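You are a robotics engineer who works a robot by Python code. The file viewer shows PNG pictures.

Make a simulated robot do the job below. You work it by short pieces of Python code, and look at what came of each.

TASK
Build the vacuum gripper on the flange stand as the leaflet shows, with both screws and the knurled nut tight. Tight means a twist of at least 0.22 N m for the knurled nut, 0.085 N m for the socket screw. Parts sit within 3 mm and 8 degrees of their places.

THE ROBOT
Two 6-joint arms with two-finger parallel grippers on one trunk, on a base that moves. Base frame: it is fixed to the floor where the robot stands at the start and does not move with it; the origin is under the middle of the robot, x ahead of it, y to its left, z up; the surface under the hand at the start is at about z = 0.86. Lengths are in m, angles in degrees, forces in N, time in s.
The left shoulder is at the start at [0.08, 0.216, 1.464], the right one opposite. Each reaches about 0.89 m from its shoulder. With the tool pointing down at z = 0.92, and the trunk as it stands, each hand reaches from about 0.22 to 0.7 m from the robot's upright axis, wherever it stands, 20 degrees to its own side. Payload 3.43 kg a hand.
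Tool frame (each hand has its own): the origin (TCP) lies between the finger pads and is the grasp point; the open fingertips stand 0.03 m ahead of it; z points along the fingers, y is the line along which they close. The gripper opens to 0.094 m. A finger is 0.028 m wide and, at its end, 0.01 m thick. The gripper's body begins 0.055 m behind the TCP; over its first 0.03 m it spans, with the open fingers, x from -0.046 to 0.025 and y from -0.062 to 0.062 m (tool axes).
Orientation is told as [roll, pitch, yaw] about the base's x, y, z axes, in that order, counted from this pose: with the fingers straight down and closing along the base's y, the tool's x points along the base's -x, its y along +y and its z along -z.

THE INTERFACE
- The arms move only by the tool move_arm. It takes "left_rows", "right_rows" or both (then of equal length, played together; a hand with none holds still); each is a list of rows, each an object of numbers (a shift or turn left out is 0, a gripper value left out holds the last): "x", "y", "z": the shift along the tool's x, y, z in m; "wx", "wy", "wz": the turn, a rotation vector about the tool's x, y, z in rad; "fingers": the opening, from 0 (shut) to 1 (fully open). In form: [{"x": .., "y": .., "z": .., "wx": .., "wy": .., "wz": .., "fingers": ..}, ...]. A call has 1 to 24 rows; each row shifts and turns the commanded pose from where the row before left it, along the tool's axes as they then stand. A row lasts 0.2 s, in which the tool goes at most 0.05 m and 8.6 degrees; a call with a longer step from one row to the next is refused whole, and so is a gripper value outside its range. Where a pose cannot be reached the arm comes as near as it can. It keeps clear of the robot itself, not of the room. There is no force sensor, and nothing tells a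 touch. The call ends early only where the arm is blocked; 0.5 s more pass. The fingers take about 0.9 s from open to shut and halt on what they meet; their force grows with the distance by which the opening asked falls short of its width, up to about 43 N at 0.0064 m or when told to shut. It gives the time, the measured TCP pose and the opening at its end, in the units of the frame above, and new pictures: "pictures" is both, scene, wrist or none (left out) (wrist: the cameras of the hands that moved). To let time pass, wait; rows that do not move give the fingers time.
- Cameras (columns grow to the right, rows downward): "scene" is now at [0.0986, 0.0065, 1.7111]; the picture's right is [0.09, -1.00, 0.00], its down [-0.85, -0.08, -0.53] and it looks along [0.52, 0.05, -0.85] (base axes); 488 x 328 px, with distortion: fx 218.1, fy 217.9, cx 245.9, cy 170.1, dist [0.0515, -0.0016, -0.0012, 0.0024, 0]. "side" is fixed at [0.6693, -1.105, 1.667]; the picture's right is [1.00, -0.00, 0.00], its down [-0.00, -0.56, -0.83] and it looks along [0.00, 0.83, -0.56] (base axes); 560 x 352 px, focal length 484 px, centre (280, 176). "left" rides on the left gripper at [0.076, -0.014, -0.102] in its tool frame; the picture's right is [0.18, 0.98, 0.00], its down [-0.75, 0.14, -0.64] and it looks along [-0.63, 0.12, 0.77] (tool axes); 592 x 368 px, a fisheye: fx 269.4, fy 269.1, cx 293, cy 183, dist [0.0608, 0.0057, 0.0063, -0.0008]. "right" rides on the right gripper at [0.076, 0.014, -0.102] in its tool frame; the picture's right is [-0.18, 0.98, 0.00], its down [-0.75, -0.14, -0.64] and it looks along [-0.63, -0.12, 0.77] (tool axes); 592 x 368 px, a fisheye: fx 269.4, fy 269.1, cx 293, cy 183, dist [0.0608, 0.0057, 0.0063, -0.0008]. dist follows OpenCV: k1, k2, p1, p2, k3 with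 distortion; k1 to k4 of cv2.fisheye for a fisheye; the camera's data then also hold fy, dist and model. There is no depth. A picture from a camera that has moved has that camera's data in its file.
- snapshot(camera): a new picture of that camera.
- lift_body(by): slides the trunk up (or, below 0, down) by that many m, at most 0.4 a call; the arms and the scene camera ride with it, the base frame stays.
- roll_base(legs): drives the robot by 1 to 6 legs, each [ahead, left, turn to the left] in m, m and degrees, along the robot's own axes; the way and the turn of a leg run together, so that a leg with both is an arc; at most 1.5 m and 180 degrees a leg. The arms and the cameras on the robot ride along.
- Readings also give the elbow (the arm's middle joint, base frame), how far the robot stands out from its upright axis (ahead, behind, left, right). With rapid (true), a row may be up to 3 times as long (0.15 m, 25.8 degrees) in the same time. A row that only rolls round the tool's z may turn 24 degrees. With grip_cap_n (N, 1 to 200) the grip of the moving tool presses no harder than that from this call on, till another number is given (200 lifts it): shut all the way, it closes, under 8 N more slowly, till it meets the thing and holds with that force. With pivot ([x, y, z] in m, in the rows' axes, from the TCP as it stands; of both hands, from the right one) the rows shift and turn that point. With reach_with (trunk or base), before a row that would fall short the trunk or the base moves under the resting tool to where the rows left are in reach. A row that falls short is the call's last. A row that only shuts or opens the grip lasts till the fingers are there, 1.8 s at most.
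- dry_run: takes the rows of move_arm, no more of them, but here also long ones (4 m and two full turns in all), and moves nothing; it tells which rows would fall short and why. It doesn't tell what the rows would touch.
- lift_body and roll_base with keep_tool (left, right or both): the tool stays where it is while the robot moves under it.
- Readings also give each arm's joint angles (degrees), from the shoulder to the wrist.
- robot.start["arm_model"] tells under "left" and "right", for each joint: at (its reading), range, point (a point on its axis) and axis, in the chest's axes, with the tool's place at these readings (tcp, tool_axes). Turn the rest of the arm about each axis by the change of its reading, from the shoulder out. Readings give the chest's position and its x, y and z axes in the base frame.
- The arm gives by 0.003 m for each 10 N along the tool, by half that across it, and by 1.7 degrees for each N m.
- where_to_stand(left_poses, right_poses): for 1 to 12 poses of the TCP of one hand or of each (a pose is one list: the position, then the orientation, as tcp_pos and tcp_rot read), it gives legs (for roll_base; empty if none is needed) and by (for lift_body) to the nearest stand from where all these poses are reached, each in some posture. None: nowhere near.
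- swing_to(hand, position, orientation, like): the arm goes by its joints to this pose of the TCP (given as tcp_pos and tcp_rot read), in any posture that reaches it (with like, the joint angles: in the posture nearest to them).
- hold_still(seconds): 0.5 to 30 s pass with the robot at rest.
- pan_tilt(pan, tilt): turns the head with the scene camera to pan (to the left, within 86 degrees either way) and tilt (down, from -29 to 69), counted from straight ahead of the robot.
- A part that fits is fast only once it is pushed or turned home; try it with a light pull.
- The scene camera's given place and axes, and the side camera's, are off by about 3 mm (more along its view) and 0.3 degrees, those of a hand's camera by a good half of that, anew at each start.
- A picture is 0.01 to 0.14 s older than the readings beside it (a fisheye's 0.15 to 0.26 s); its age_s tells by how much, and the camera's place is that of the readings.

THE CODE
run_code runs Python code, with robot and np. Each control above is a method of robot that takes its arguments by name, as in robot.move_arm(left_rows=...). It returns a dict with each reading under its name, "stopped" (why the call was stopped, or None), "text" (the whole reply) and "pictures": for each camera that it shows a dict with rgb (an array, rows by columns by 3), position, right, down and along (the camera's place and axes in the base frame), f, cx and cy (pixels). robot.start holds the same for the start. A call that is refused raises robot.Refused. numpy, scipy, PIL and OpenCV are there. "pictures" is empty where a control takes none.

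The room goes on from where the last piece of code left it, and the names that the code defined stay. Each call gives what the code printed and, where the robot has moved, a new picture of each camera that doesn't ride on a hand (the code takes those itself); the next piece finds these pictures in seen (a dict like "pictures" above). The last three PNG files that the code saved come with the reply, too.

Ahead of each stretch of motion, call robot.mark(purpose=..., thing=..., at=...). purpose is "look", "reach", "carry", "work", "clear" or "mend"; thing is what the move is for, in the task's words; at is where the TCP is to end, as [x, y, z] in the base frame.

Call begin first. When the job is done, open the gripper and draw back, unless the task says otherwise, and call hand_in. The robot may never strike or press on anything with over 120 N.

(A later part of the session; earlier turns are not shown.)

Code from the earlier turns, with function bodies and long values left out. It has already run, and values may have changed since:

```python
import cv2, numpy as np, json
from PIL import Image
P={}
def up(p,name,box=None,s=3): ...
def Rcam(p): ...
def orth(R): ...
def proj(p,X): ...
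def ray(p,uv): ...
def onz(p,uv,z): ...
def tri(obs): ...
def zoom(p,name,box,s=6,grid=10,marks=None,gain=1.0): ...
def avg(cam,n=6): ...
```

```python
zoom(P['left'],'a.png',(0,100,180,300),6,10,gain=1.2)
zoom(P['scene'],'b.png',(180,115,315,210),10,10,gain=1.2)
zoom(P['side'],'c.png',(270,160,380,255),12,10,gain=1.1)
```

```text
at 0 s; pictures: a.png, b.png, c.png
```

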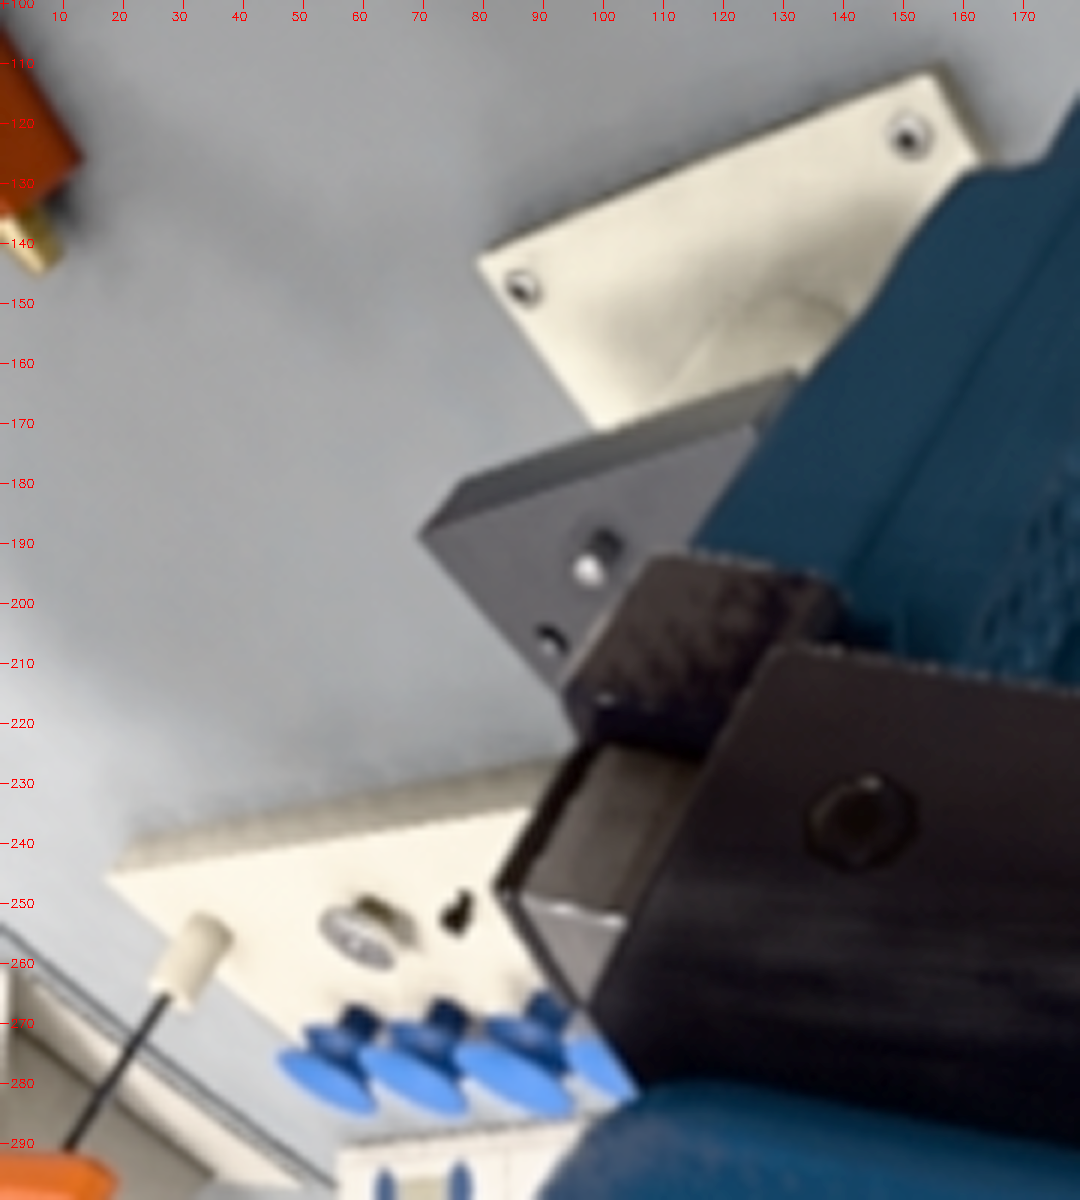

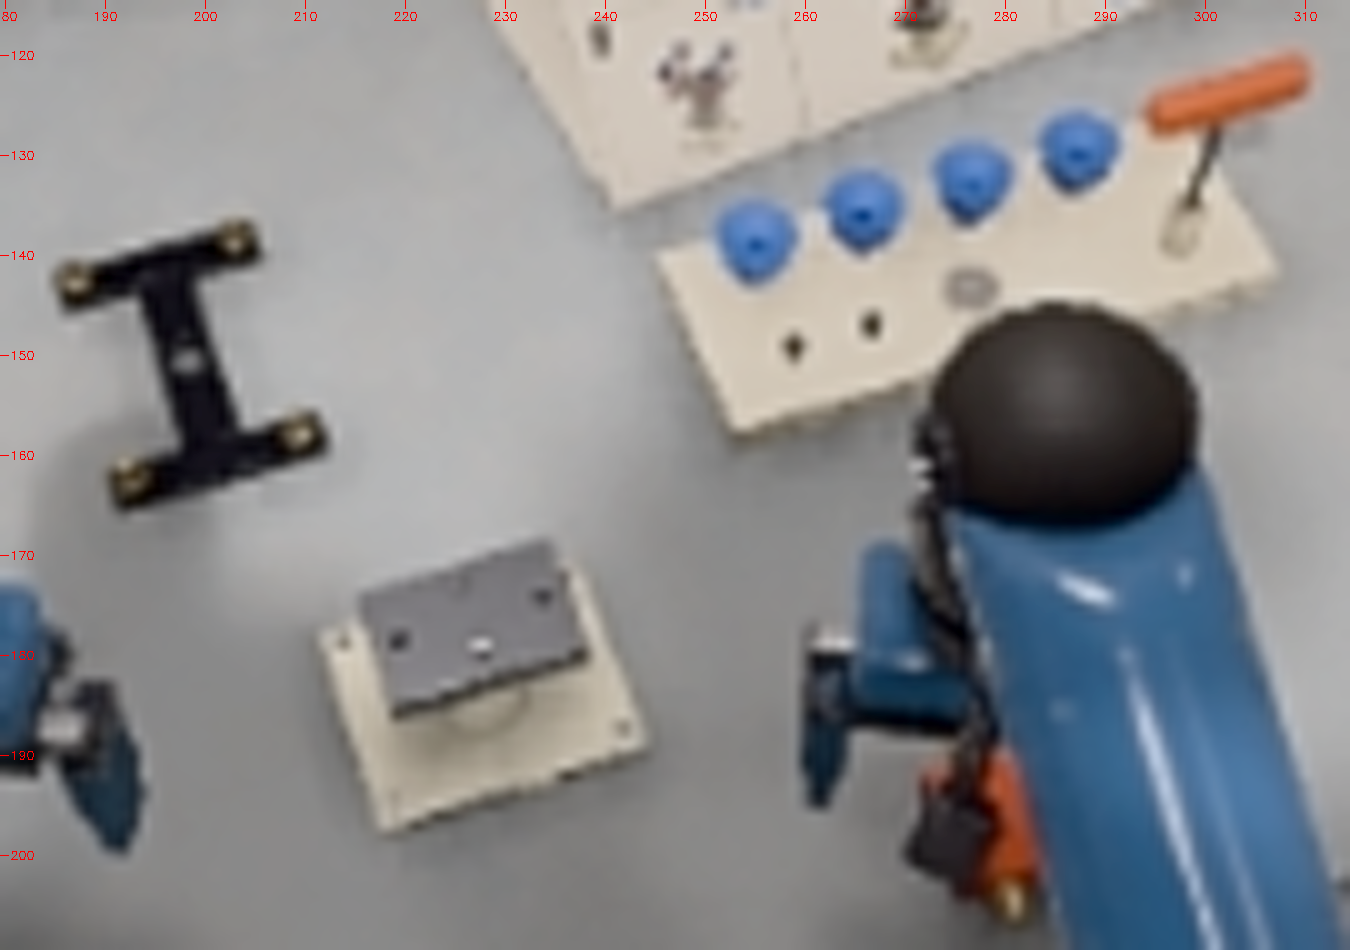

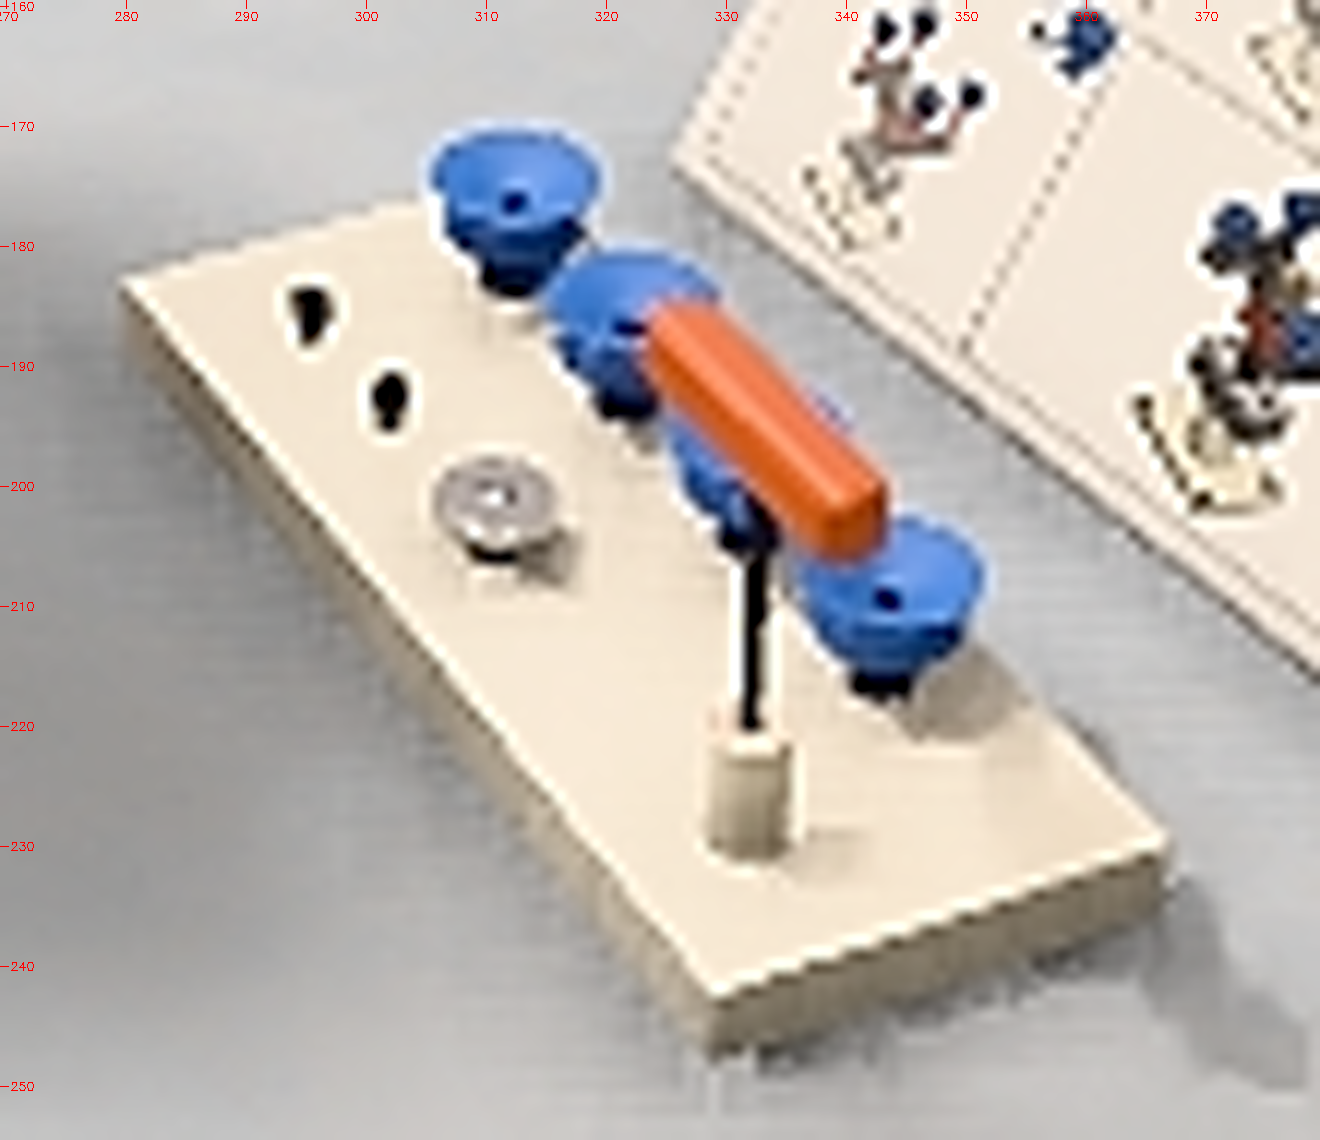

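```python
def Z(box,s): return lambda X,Y:(box[0]+X/s-.5,box[1]+Y/s-.5)
r_=Z((410,55),6); s_=Z((205,100),11); l_=Z((0,100),6); h_=Z((180,115),10); t_=Z((270,160),12); l2=Z((280,130),10)
OBS={
'bNR':[('right',r_(142,408)),('side',s_(241,873)),('left',l_(520,290)),('scene',h_(623,728))],
'bNL':[('right',r_(625,141)),('side',s_(118,688)),('left',l_(906,138))],
'tNR':[('right',r_(373,640)),('side',s_(270,657)),('left',l_(418,537)),('scene',h_(587,650))],
'tNL':[('right',r_(828,388)),('side',s_(157,512)),('scene',h_(392,708))],
'tFL':[('right',r_(828,636)),('side',s_(338,466)),('scene',h_(358,594))],
'tFR':[('right',r_(417,860)),('side',s_(460,605)),('scene',h_(549,538))],
'hR':[('right',r_(459,726)),('side',s_(346,609)),('left',l_(549,640)),('scene',h_(543,597))],
'hL':[('right',r_(773,554)),('side',s_(265,499)),('scene',h_(398,640))],
'pinN':[('right',r_(639,594)),('side',s_(247,546)),('left',l_(589,571)),('scene',h_(481,645))],
'pinF':[('right',r_(651,725)),('side',s_(361,523))],
'HNR':[('right',r_(684,886)),('side',s_(772,508)),('scene',h_(300,432))],
'HNL':[('right',r_(946,738)),('side',s_(658,388)),('scene',h_(128,477))],
'HFR':[('right',r_(679,1126)),('side',s_(1150,418)),('scene',h_(233,238))],
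'HFL':[('right',r_(902,1005)),('side',s_(1022,303)),('scene',h_(73,280))],
'Hc':[('right',r_(778,918)),('side',s_(900,440)),('scene',h_(186,360))],
'pNL':[('left',l2(678,146)),('side',s_(166,350))],
'pNR':[('left',l2(112,607)),('side',s_(378,420))],
'pFR':[('left',l2(395,800)),('side',s_(470,360))],
'phL':[('left',l2(740,347)),('side',s_(234,318))],
'phR':[('left',l2(324,662)),('side',s_(392,377))],
'scr1':[('side',t_(310,296)),('scene',h_(794,345))],
'scr2':[('side',t_(390,382)),('scene',h_(871,323)),('left',l_(455,925))],
'wash':[('side',t_(494,497)),('scene',h_(971,287)),('left',l_(358,940))],
'cup1':[('side',t_(516,178)),('scene',h_(756,236))],
'cup2':[('side',t_(632,298)),('scene',h_(865,205)),('left',l_(515,1078))],
'cup3':[('scene',h_(973,176)),('left',l_(415,1080))],
'cup4':[('side',t_(895,575)),('scene',h_(1079,146)),('left',l_(326,1082))],
'keyhold':[('side',t_(750,728)),('scene',h_(1188,212)),('left',l_(170,993))],
'keyL':[('side',t_(680,320)),('scene',h_(1152,110))],
'keyR':[('side',t_(852,500)),('scene',h_(1305,68))],
'trayNL':[('side',t_(120,287)),('scene',h_(736,433))],
'trayNR':[('side',t_(712,997)),('scene',h_(1280,268)),('left',l_(103,877))],
}
X0={}
for k,o in OBS.items():
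    X,res=tri([(P[c],uv) for c,uv in o]); X0[k]=X; print(k,X,[(c[:2],tuple(r.tolist())) for (c,_),r in zip(o,res)])
zoom(P['right'],'a.png',(230,65,325,165),11,10,gain=1.3)
zoom(P['side'],'b.png',(185,190,345,330),8,10,gain=1.3)
```

```text
bNR [0.519  0.0656 0.8745] [('ri', (-1.53, 2.32)), ('si', (0.3, -0.16)), ('le', (-0.49, 1.86)), ('sc', (-0.47, 1.2))]
bNL [0.4747 0.1586 0.8731] [('ri', (0.18, -0.01)), ('si', (-0.23, 0.19)), ('le', (0.16, 0.82))]
tNR [0.5273 0.0796 0.9328] [('ri', (-1.49, 2.35)), ('si', (-0.26, -0.01)), ('le', (0.25, 0.48)), ('sc', (-0.32, 0.43))]
tNL [0.4914 0.1534 0.9346] [('ri', (-0.99, 2.72)), ('si', (0.07, -0.26)), ('sc', (-0.16, 0.7))]
tFL [0.54   0.1754 0.9361] [('ri', (-0.55, 3.41)), ('si', (0.31, -0.19)), ('sc', (-0.2, 1.05))]
tFR [0.5768 0.1015 0.9347] [('ri', (-0.74, 3.36)), ('si', (0.05, 0.16)), ('sc', (-0.39, 0.72))]
hR [0.5472 0.1007 0.9341] [('ri', (-0.91, 2.99)), ('si', (0.24, 0.14)), ('le', (-0.51, 0.95)), ('sc', (-0.46, 0.96))]
hL [0.5211 0.1554 0.936 ] [('ri', (0.56, 3.48)), ('si', (0.18, 0.17)), ('sc', (-0.11, 0.84))]
pinN [0.5196 0.1221 0.9406] [('ri', (-0.43, 2.41)), ('si', (0.28, 0.22)), ('le', (-1.02, 0.82)), ('sc', (-0.44, 0.77))]
pinF [0.5478 0.1392 0.9376] [('ri', (0.55, 0.46)), ('si', (-0.06, 0.23))]
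HNR [0.6563 0.2293 0.8879] [('ri', (-0.8, 1.87)), ('si', (-0.69, 0.65)), ('sc', (-0.53, -0.1))]
HNL [0.6226 0.3009 0.8886] [('ri', (-0.18, 1.9)), ('si', (-0.37, 0.5)), ('sc', (-0.34, 0.16))]
HFR [0.7687 0.2834 0.8866] [('ri', (-0.81, 1.4)), ('si', (-0.72, 0.79)), ('sc', (-0.58, -0.25))]
HFL [0.7334 0.3532 0.8881] [('ri', (-0.34, 1.62)), ('si', (-0.55, 0.79)), ('sc', (-0.48, -0.08))]
Hc [0.6966 0.2925 0.8755] [('ri', (-0.11, 2.43)), ('si', (-0.01, 0.4)), ('sc', (-0.36, 0.63))]
pNL [0.468  0.3595 0.8711] [('le', (0.26, 1.01)), ('si', (-0.23, 0.21))]
pNR [0.5378 0.3137 0.8723] [('le', (0.06, 0.18)), ('si', (-0.04, 0.05))]
pFR [0.5637 0.3535 0.8712] [('le', (0.07, 0.2)), ('si', (-0.04, 0.06))]
phL [0.4883 0.3722 0.8753] [('le', (0.32, 1.11)), ('si', (-0.24, 0.26))]
phR [0.5406 0.339  0.8734] [('le', (0.02, 0.07)), ('si', (-0.02, 0.02))]
scr1 [0.7179 0.0037 0.8983] [('si', (0.28, -0.25)), ('sc', (0.06, 0.22))]
scr2 [ 0.7351 -0.0301  0.896 ] [('si', (0.26, 0.31)), ('sc', (-0.23, 0.33)), ('le', (-0.52, 0.92))]
wash [ 0.7568 -0.0765  0.8987] [('si', (0.55, 0.05)), ('sc', (-0.12, 0.64)), ('le', (-0.37, 1.11))]
cup1 [0.7664 0.0256 0.9165] [('si', (0.24, -0.24)), ('sc', (0.05, 0.2))]
cup2 [ 0.7901 -0.0234  0.9144] [('si', (0.34, 0.31)), ('sc', (-0.2, 0.45)), ('le', (-0.42, 1.12))]
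cup3 [ 0.8167 -0.0756  0.912 ] [('sc', (0.11, 0.19)), ('le', (0.26, 0.47))]
cup4 [ 0.8377 -0.1252  0.9142] [('si', (0.17, 0.04)), ('sc', (-0.0, 0.28)), ('le', (-0.0, 0.53))]
keyhold [ 0.802  -0.176   0.9139] [('si', (0.12, 0.02)), ('sc', (-0.04, 0.11)), ('le', (-0.1, 0.16))]
keyL [ 0.7866 -0.1439  0.9948] [('si', (0.38, -0.37)), ('sc', (0.07, 0.29))]
keyR [ 0.8138 -0.2101  0.9986] [('si', (0.33, -0.32)), ('sc', (0.06, 0.24))]
trayNL [0.6742 0.0268 0.8854] [('si', (0.41, -0.36)), ('sc', (0.1, 0.32))]
trayNR [ 0.7926 -0.2253  0.8855] [('si', (0.63, -0.26)), ('sc', (0.02, 0.6)), ('le', (-0.11, 0.65))]
at 0 s; pictures: a.png, b.png
```

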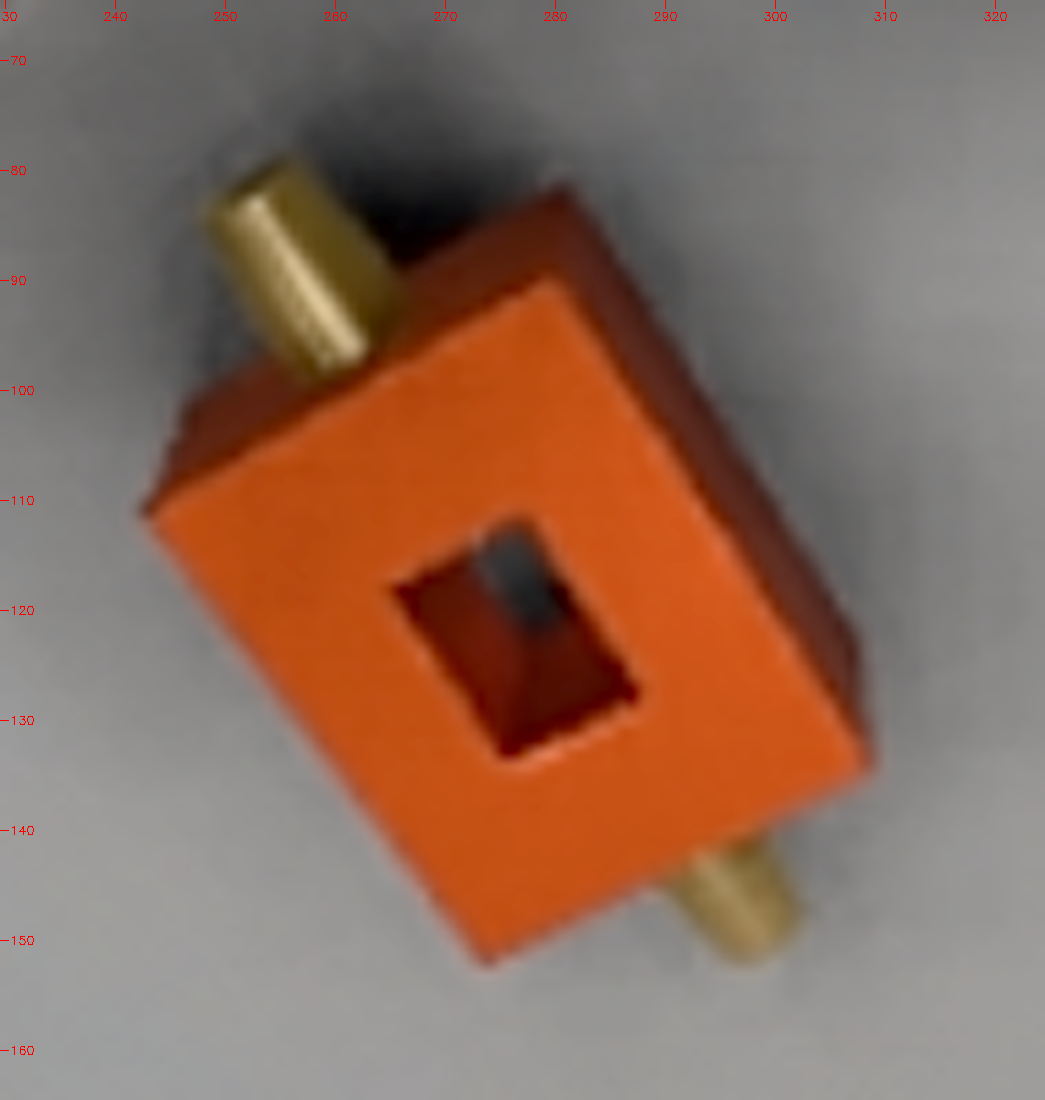

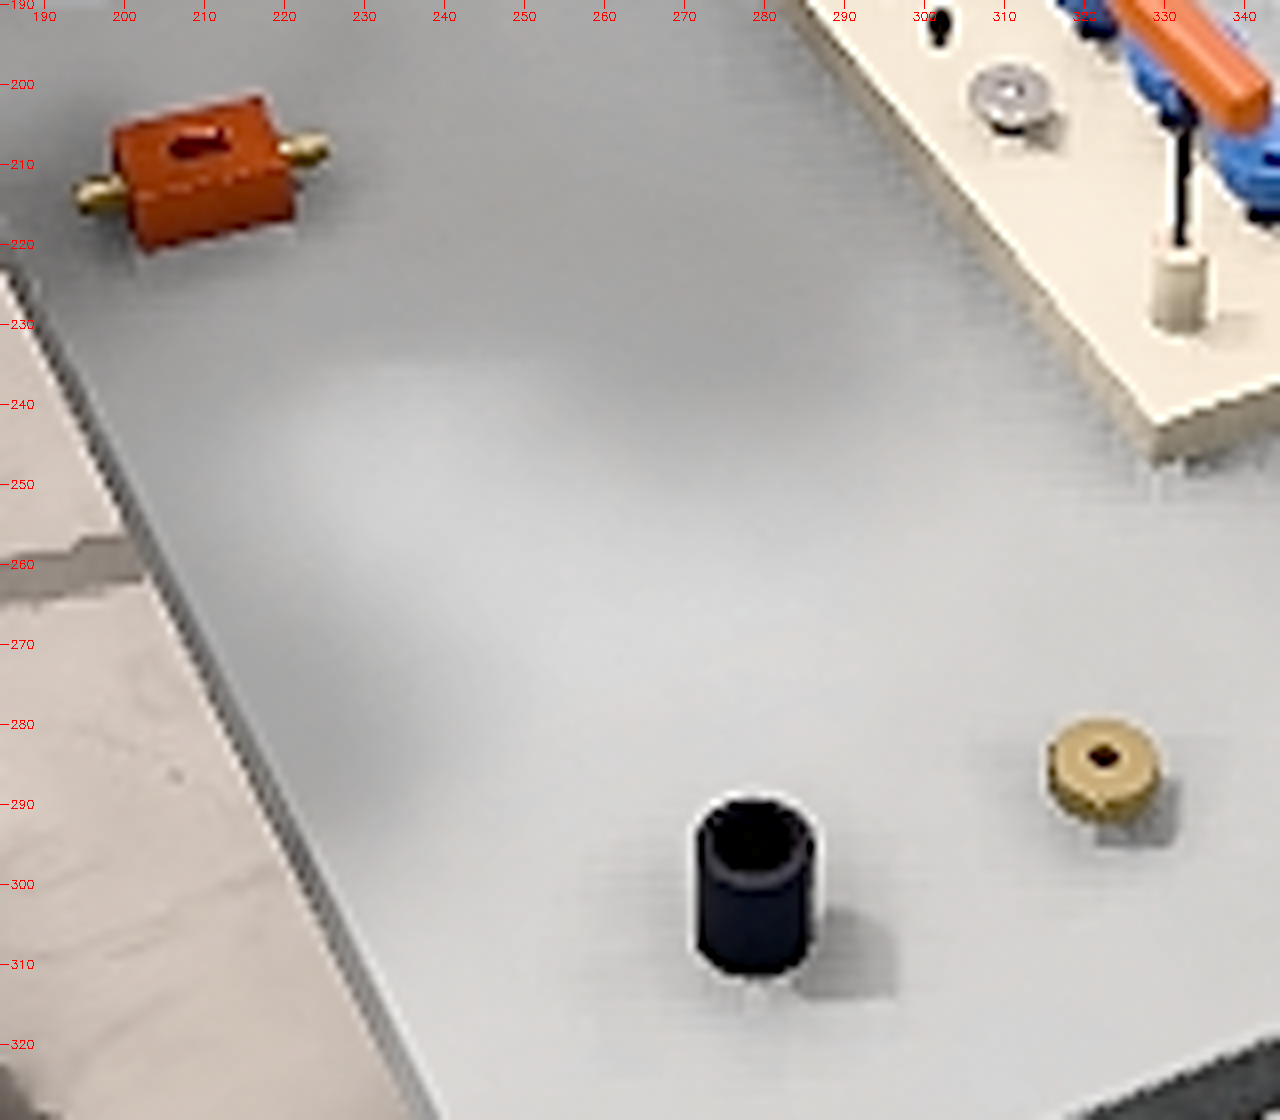

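```python
from scipy.spatial.transform import Rotation as Ro
from scipy.optimize import least_squares
b_=Z((185,190),8); a_=Z((230,65),11); sc_=Z((160,35),6)
OBS.update({
'rNR':[('right',a_(141,515)),('side',b_(127,192))],
'rNL':[('right',a_(552,279)),('side',b_(110,132))],
'rFL':[('right',a_(877,768)),('side',b_(262,96))],
'rFR':[('right',a_(486,968)),('side',b_(287,160))],
'nut':[('side',b_(1103,757)),('scene',sc_(1058,683))],
'slv':[('side',b_(754,842)),('scene',sc_(1151,779))],
})
cams=['scene','side','left','right']
def pert(p,d):
    q=dict(p); R=orth(Rcam(p)); R2=R@Ro.from_rotvec(d[3:]).as_matrix().T
    q['position']=p['position']+d[:3]; q['right'],q['down'],q['along']=R2; return q
keys=list(OBS)
x0=np.r_[np.zeros(24),np.concatenate([tri([(P[c],uv) for c,uv in OBS[k]])[0] for k in keys])]
def fun(x):
    C={c:pert(P[c],x[6*i:6*i+6]) for i,c in enumerate(cams)}
    r=[]
    for i,c in enumerate(cams):
        f=1 if i<2 else .6
        r+=list(x[6*i:6*i+3]/(.003*f))+list(x[6*i+3:6*i+6]/(np.radians(.3)*f))
    for j,k in enumerate(keys):
        for c,uv in OBS[k]: r+=list((proj(C[c],x[24+3*j:27+3*j])[0]-uv)/.35)
    return np.array(r)
s=least_squares(fun,x0,loss='soft_l1')
for i,c in enumerate(cams): print(c,s.x[6*i:6*i+3]*1000,np.degrees(s.x[6*i+3:6*i+6]))
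PC={c:pert(P[c],s.x[6*i:6*i+6]) for i,c in enumerate(cams)}
X1={k:s.x[24+3*j:27+3*j] for j,k in enumerate(keys)}
TH=np.radians(25.5); U=np.array([np.cos(TH),np.sin(TH),0]); V=np.array([-np.sin(TH),np.cos(TH),0])
def T(X): X=np.array(X); return np.array([X@U,X@V,X[2]])
def B(u,v,z): return u*U+v*V+np.array([0,0,z])
for k in keys: print(k,X1[k],T(X1[k]))
print('rms',np.sqrt(np.mean(s.fun[24:]**2))*.35)
print('edge',[T(x) for x in onz(PC['scene'],[(180,250),(378,180),(78,137),(310,86)],0.862)])
print('legs',[T(x) for x in onz(PC['scene'],[(325,226),(450,181)],0.0)], [T(x) for x in onz(PC['side'],[(170,266)],0.0)])
print('base front',onz(PC['side'],[(168,310),(165,335),(120,278)],0.2))
zoom(P['scene'],'a.png',(0,0,488,328),3,20)
zoom(P['side'],'b.png',(0,0,560,352),2,20)
```

```text
scene [-4.755  -0.3709  0.7524] [0.2689 0.0489 0.0152]
side [ 1.4879  2.3212 -0.2586] [-0.1183  0.1445 -0.053 ]
left [ 1.8607  0.7731 -2.5593] [ 0.1273 -0.0196  0.0049]
right [-0.9792 -1.7073  1.8867] [-0.0208 -0.001  -0.051 ]
bNR [0.5187 0.0679 0.8709] [ 0.4975 -0.162   0.8709]
bNL [0.4755 0.1601 0.8708] [ 0.4981 -0.0602  0.8708]
tNR [0.5276 0.0818 0.9305] [ 0.5114 -0.1533  0.9305]
tNL [0.4914 0.1582 0.9309] [ 0.5116 -0.0688  0.9309]
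tFL [0.54   0.1795 0.9323] [ 0.5647 -0.0705  0.9323]
tFR [0.5773 0.1039 0.9312] [ 0.5658 -0.1548  0.9312]
hR [0.5475 0.1031 0.9312] [ 0.5385 -0.1427  0.9312]
hL [0.5214 0.1589 0.9313] [ 0.5391 -0.081   0.9313]
pinN [0.5202 0.1248 0.9377] [ 0.5232 -0.1112  0.9377]
pinF [0.549  0.1393 0.9367] [ 0.5555 -0.1106  0.9367]
HNR [0.6583 0.2337 0.8845] [ 0.6948 -0.0725  0.8845]
HNL [0.6242 0.3059 0.8848] [0.695  0.0074 0.8848]
HFR [0.7714 0.2874 0.8841] [ 0.8199 -0.0727  0.8841]
HFL [0.7357 0.3579 0.885 ] [0.8181 0.0063 0.885 ]
Hc [0.6978 0.2965 0.8714] [ 0.7575 -0.0328  0.8714]
pNL [0.469  0.3603 0.8686] [0.5784 0.1232 0.8686]
pNR [0.5392 0.3148 0.8701] [0.6222 0.052  0.8701]
pFR [0.5651 0.3546 0.8689] [0.6627 0.0768 0.8689]
phL [0.4893 0.3729 0.8726] [0.6022 0.1259 0.8726]
phR [0.5421 0.3401 0.8713] [0.6357 0.0736 0.8713]
scr1 [0.7179 0.0076 0.8926] [ 0.6513 -0.3023  0.8926]
scr2 [ 0.7348 -0.0271  0.8922] [ 0.6516 -0.3408  0.8922]
wash [ 0.7562 -0.0736  0.8946] [ 0.6508 -0.392   0.8946]
cup1 [0.7667 0.0295 0.9108] [ 0.7047 -0.3034  0.9108]
cup2 [ 0.7898 -0.0206  0.9104] [ 0.704  -0.3586  0.9104]
cup3 [ 0.8138 -0.0718  0.91  ] [ 0.7036 -0.4151  0.91  ]
cup4 [ 0.8378 -0.123   0.9104] [ 0.7033 -0.4717  0.9104]
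keyhold [ 0.8024 -0.1735  0.9103] [ 0.6495 -0.5021  0.9103]
keyL [ 0.7867 -0.1413  0.9901] [ 0.6492 -0.4663  0.9901]
keyR [ 0.8139 -0.2078  0.9941] [ 0.6452 -0.5379  0.9941]
trayNL [0.6739 0.0309 0.8794] [ 0.6215 -0.2622  0.8794]
trayNR [ 0.7923 -0.2228  0.8812] [ 0.6192 -0.5422  0.8812]
rNR [ 0.4689 -0.1151  0.8874] [ 0.3737 -0.3057  0.8874]
rNL [ 0.4573 -0.0789  0.8839] [ 0.3788 -0.2681  0.8839]
rFL [ 0.5053 -0.0609  0.8844] [ 0.4299 -0.2725  0.8844]
rFR [ 0.5179 -0.0979  0.8863] [ 0.4253 -0.3113  0.8863]
nut [ 0.7661 -0.3535  0.8761] [ 0.5393 -0.6488  0.8761]
slv [ 0.6698 -0.4012  0.8954] [ 0.4318 -0.6505  0.8954]
rms 0.1865518099126913
edge [array([0.3385, 0.1383, 0.862 ]), array([ 0.3342, -0.7323,  0.862 ]), array([1.0482, 0.5006, 0.862 ]), array([ 0.9973, -0.7652,  0.862 ])]
legs [array([ 0.3801, -0.7959,  0.    ]), array([ 0.3751, -1.9824,  0.    ])] [array([0.3879, 0.4803, 0.    ])]
base front [[0.2426 0.1579 0.2   ]
 [0.2532 0.0419 0.2   ]
 [0.0121 0.3279 0.2   ]]
at 0 s; pictures: a.png, b.png
```

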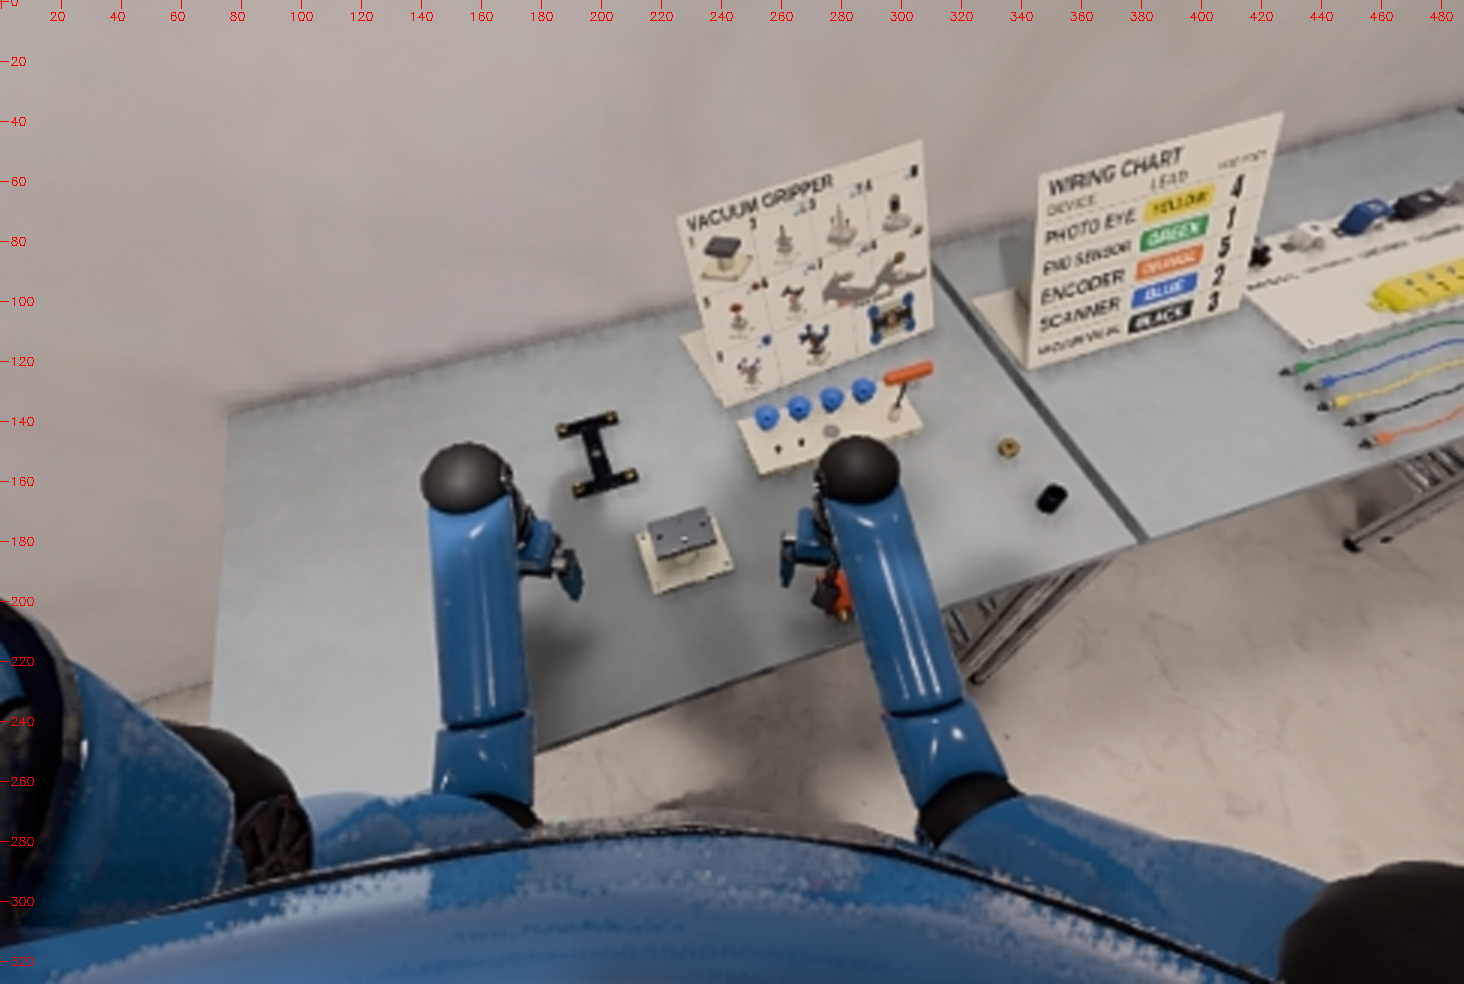

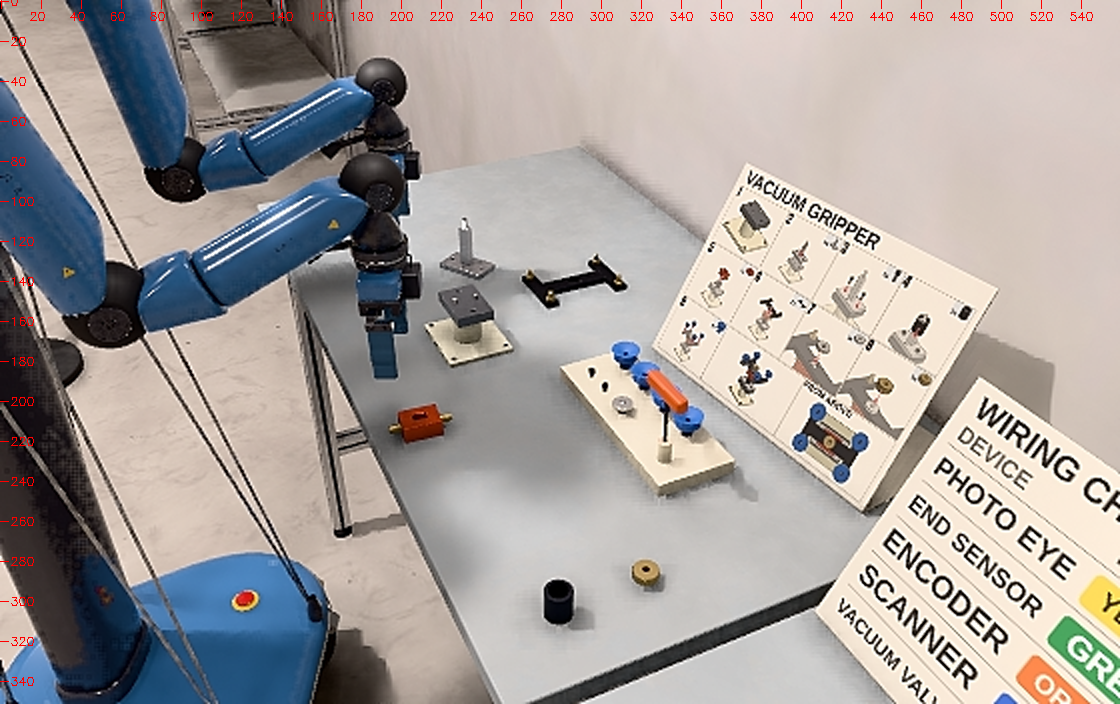

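```python
AM=robot.start['arm_model']
R0=np.diag([-1.,1,-1])
def rpy2R(rpy): return Ro.from_euler('xyz',rpy,degrees=True).as_matrix()@R0
def R2rpy(R): return Ro.from_matrix(R@R0.T).as_euler('xyz',degrees=True)
def fk(h,q):
    m=AM[h]; R=np.eye(3); t=np.zeros(3)
    for i in range(7):
        a=np.array(m['axis'][i]); n=np.linalg.norm(a)
        if n<.5: continue
        Ri=Ro.from_rotvec(a/n*np.radians(q[i]-m['at'][i])).as_matrix(); p=np.array(m['point'][i])
        t=t+R@(p-Ri@p); R=R@Ri
    return R@np.array(m['tcp'])+t, R@orth(np.array(m['tool_axes']).T)
def rmin(z,zs):
    c=(0.103-(z+.205-zs))/.364
    return 0.303+.364*np.sqrt(1-c*c) if c<1 else 0.15
def rmax(z,zs): return np.sqrt(.678**2-(z+.205-zs)**2)
need={'right':[(.651,-.302,.916),(.648,-.502,1.07),(.539,-.142,1.095),(.539,-.111,1.085),(.539,-.081,.965),(.432,-.65,.90),(.402,-.289,.90),(.539,-.649,.892),(.704,-.303,.925),(.704,-.472,.925),(.499,-.174,1.09),(.579,-.048,1.05)],
      'left':[(.619,.1,.915),(.539,-.111,1.01)]}
best=[]
for hd in range(-20,21,5):
  for u in np.arange(0.04,.131,.01):
    for v in np.arange(-.40,-.2,.01):
      for zs in (1.46,1.48,1.50):
        c,s_n=np.cos(np.radians(hd)),np.sin(np.radians(hd)); m=1
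        S={'left':np.array([u+.08*c-.216*s_n,v+.08*s_n+.216*c]),'right':np.array([u+.08*c+.216*s_n,v+.08*s_n-.216*c])}
        for h in need:
            for p in need[h]:
                r=np.linalg.norm(np.array(p[:2])-S[h]); m=min(m,r-rmin(p[2],zs),rmax(p[2],zs)-r)
        best.append((m,hd,u,v,zs,np.linalg.norm(S['left']-[.757,-.033]),np.linalg.norm(S['left']-[.539,-.111])))
best.sort(reverse=True)
for b in best[:25]: print(np.array(b))
for zs in (1.40,1.46,1.506): print(zs,[round(rmin(z,zs),3) for z in (1.0,1.03,1.05,1.07,1.09)],[round(rmax(z,zs),3) for z in (.892,.92,.97)])
print(robot.where_to_stand(left_poses=[list(B(.619,.1,.915))+[0,0,57],list(B(.757,-.033,.893))+[0,0,25],list(B(.539,-.111,1.05))+[0,0,-65]],
  right_poses=[list(B(*p))+[0,0,25] for p in need['right'][:9]]))
```

```text
[-0.0074 10.      0.08   -0.36    1.5     0.6436  0.4183]
[-0.0076  0.      0.11   -0.34    1.5     0.5743  0.3492]
[-0.0088 10.      0.07   -0.35    1.5     0.652   0.4279]
[-0.0092 -5.      0.13   -0.33    1.5     0.5359  0.3107]
[-0.0092  5.      0.1    -0.35    1.5     0.6036  0.3785]
[-0.0095  0.      0.1    -0.33    1.5     0.5827  0.359 ]
[-0.0097  0.      0.12   -0.35    1.5     0.5661  0.3398]
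[-0.0099 10.      0.06   -0.34    1.5     0.6606  0.4377]
[-0.0103  5.      0.09   -0.35    1.5     0.6135  0.3885]
[-0.0104 -5.      0.12   -0.32    1.5     0.5442  0.3205]
[-0.0108  5.      0.09   -0.34    1.5     0.612   0.3882]
[-0.0113 -5.      0.12   -0.33    1.5     0.5458  0.3207]
[-0.0117  5.      0.08   -0.34    1.5     0.6219  0.3982]
[-0.0119  5.      0.08   -0.33    1.5     0.6207  0.3981]
[-0.0119  0.      0.12   -0.34    1.5     0.5644  0.3392]
[-0.012  -5.      0.13   -0.34    1.5     0.5376  0.3112]
[-0.0121 10.      0.07   -0.36    1.5     0.6535  0.4283]
[-0.0122 -5.      0.11   -0.31    1.5     0.5528  0.3306]
[-0.0123  5.      0.1    -0.36    1.5     0.6053  0.3791]
[-0.0128  5.      0.07   -0.32    1.5     0.6295  0.4083]
[-0.0134  0.      0.11   -0.33    1.5     0.5728  0.349 ]
[ -0.0136 -10.       0.13    -0.31     1.5      0.5167   0.2927]
[-0.0138  0.      0.1    -0.34    1.5     0.5841  0.3592]
[-0.014  10.      0.06   -0.35    1.5     0.6619  0.4379]
[-0.0141 10.      0.09   -0.37    1.5     0.6354  0.409 ]
1.4 [np.float64(0.512), np.float64(0.549), np.float64(0.569), np.float64(0.587), np.float64(0.602)] [np.float64(0.607), np.float64(0.62), np.float64(0.64)]
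1.46 [np.float64(0.369), np.float64(0.461), np.float64(0.497), np.float64(0.526), np.float64(0.549)] [np.float64(0.573), np.float64(0.589), np.float64(0.615)]
1.506 [0.15, 0.15, np.float64(0.388), np.float64(0.448), np.float64(0.487)] [np.float64(0.541), np.float64(0.561), np.float64(0.592)]
{'stopped': None, 'text': 'legs: None\nby: None', 'legs': None, 'by': None, 'pictures': {}}
at 0 s; pictures: scene, side
```

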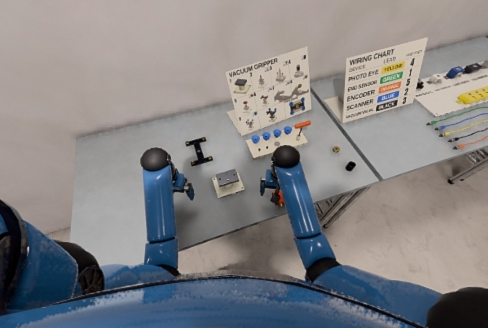

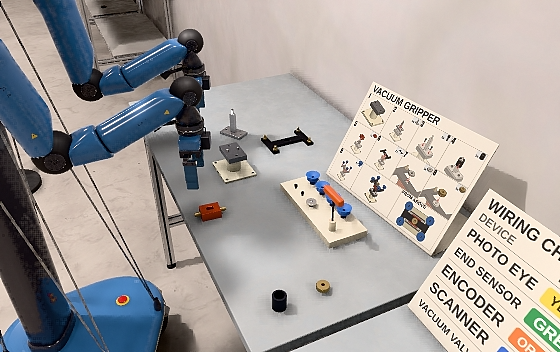

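```python
d=B(.09,-.315,0)[:2]; th=np.radians(27)
c,s_n=np.cos(th/2),np.sin(th/2)
leg=np.array([[c,s_n],[-s_n,c]])@d/(s_n/(th/2))
print(leg)
robot.mark(purpose='reach',thing='adapter plate with post',at=[float(x) for x in B(.495,-.01,.997)])
r=robot.roll_base(legs=[[float(leg[0]),float(leg[1]),27.0]])
print(r['text'])
ST=r
P0=P; PC0=PC
P1={c:avg(c,4) for c in cams}
up(P1['left'],'left.png',None,2); up(P1['right'],'right.png',None,2)
zoom(P1['scene'],'a.png',(140,20,400,220),5,20)
```

```text
[ 0.155  -0.2921]
time: 2.4
left_tcp_pos: [0.4523, 0.2006, 0.9983]
left_tcp_rot: [-0.1, -0.2, 26.2]
left_finger_gap: 0.0937
left_joint angles: [13.3, 0.3, 0.0, 115.0, 0.0, -115.1, -13.3]
left_elbow: [0.2189, 0.0076, 1.099]
right_tcp_pos: [0.6492, -0.1051, 0.9998]
right_tcp_rot: [-0.1, 0.0, 26.3]
right_finger_gap: 0.094
right_joint angles: [-21.6, 9.8, 0.0, 103.6, 0.0, -113.4, 21.6]
right_elbow: [0.4472, -0.3316, 1.1087]
trunk travel left (down, up): [-0.795, 0.045]
robot x, y, heading: [0.2146, -0.2451, 26.2]
stands out: [0.505, 0.407, 0.369, 0.328]
chest position: [0.2112, -0.2452, 1.4638]
chest axes: [[0.8975, 0.441, 0.001], [-0.441, 0.8975, -0.0018], [-0.0017, 0.0012, 1.0]]
head pan, tilt: [5.4, 58.3]
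at 2 s; pictures: scene, side, left.png, right.png, a.png
```

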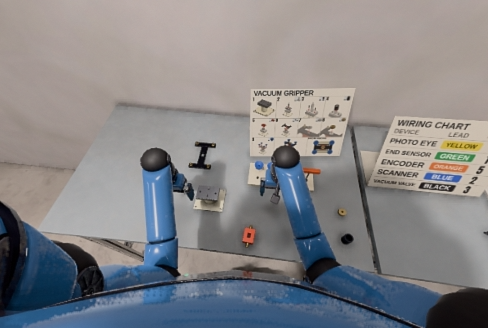

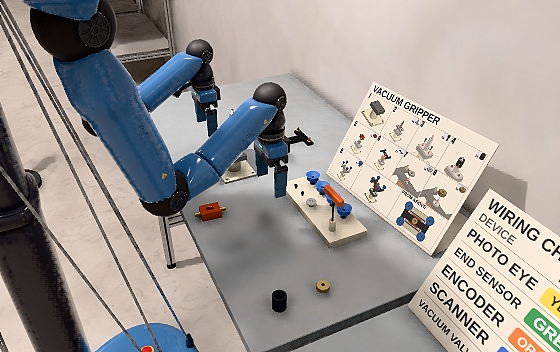

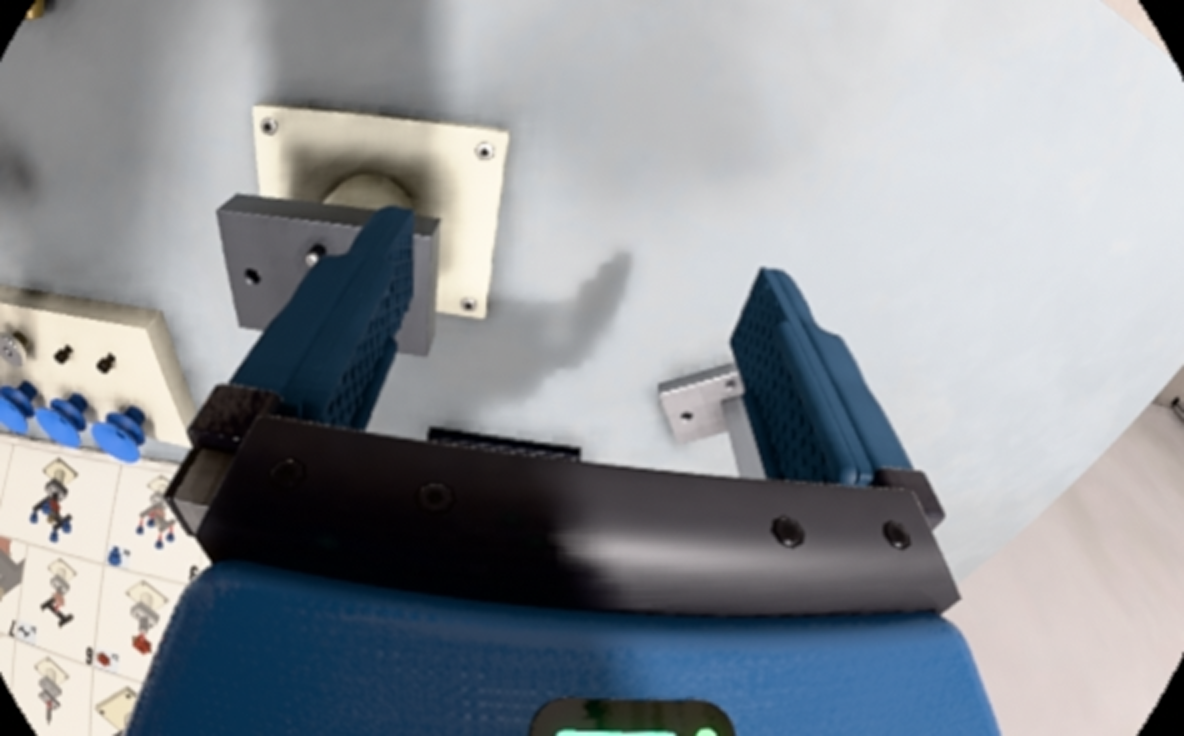

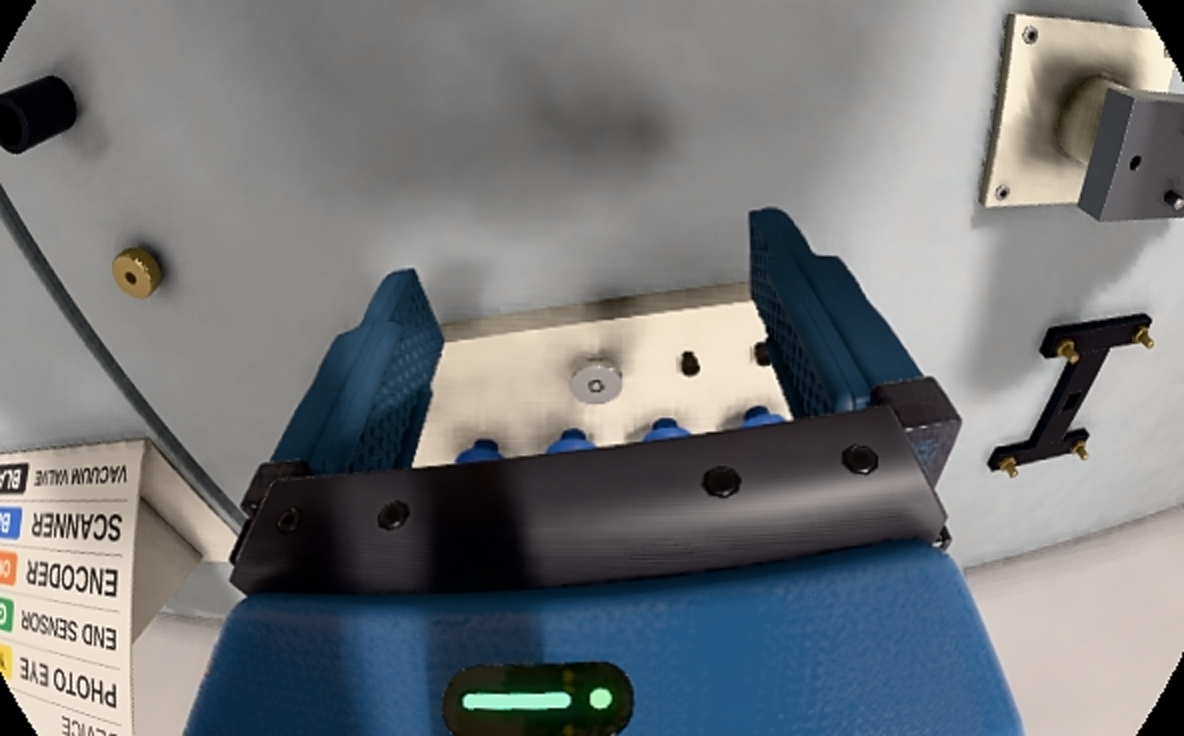

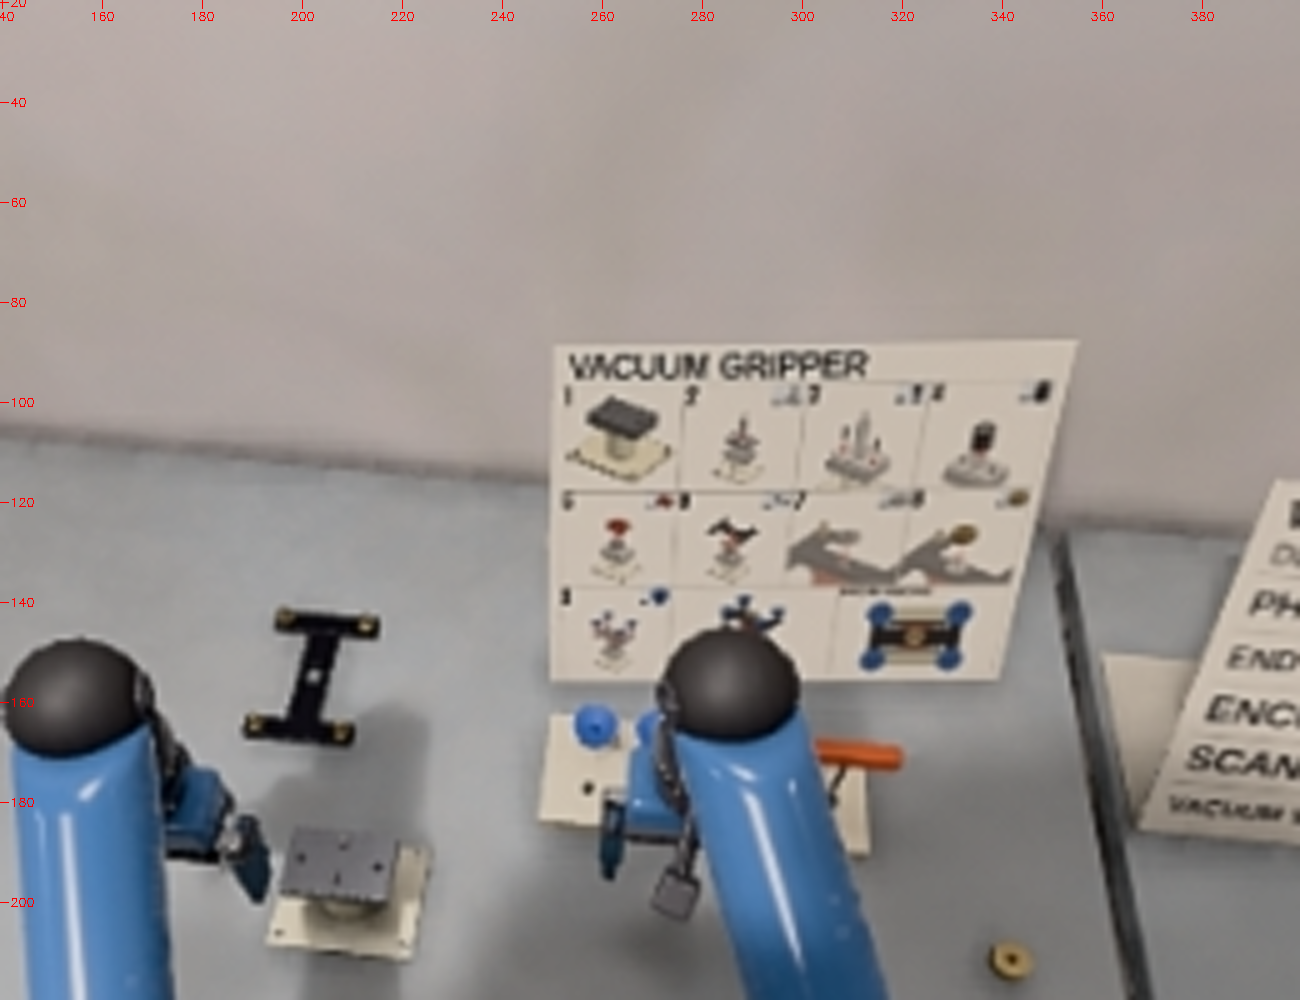

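```python
zoom(P1['left'],'a.png',(100,40,270,190),7,10,gain=1.2)
zoom(P1['right'],'b.png',(480,0,592,245),5,10,gain=1.3)
zoom(P1['right'],'c.png',(210,135,410,240),7,10,gain=1.2)
for c in ['left','right']: print({k:v for k,v in P1[c].items() if k!='rgb'})
```

```text
{'position': array([0.3906, 0.1536, 1.1005]), 'right': array([-0.5997,  0.8002, -0.0006]), 'down': array([0.6116, 0.4589, 0.6446]), 'along': array([ 0.5161,  0.3862, -0.7645]), 'f': 269.4, 'cx': 293.0, 'cy': 183.0, 'fy': 269.1, 'dist': array([ 0.0608,  0.0057,  0.0063, -0.0008]), 'model': 'fisheye', 'age_s': 0.174}
{'position': array([ 0.575 , -0.1254,  1.104 ]), 'right': array([-0.2671,  0.9637, -0.0002]), 'down': array([0.7381, 0.2048, 0.6429]), 'along': array([ 0.6196,  0.1716, -0.766 ]), 'f': 269.4, 'cx': 293.0, 'cy': 183.0, 'fy': 269.1, 'dist': array([ 0.0608,  0.0057,  0.0063, -0.0008]), 'model': 'fisheye', 'age_s': 0.241}
at 2 s; pictures: a.png, b.png, c.png
```

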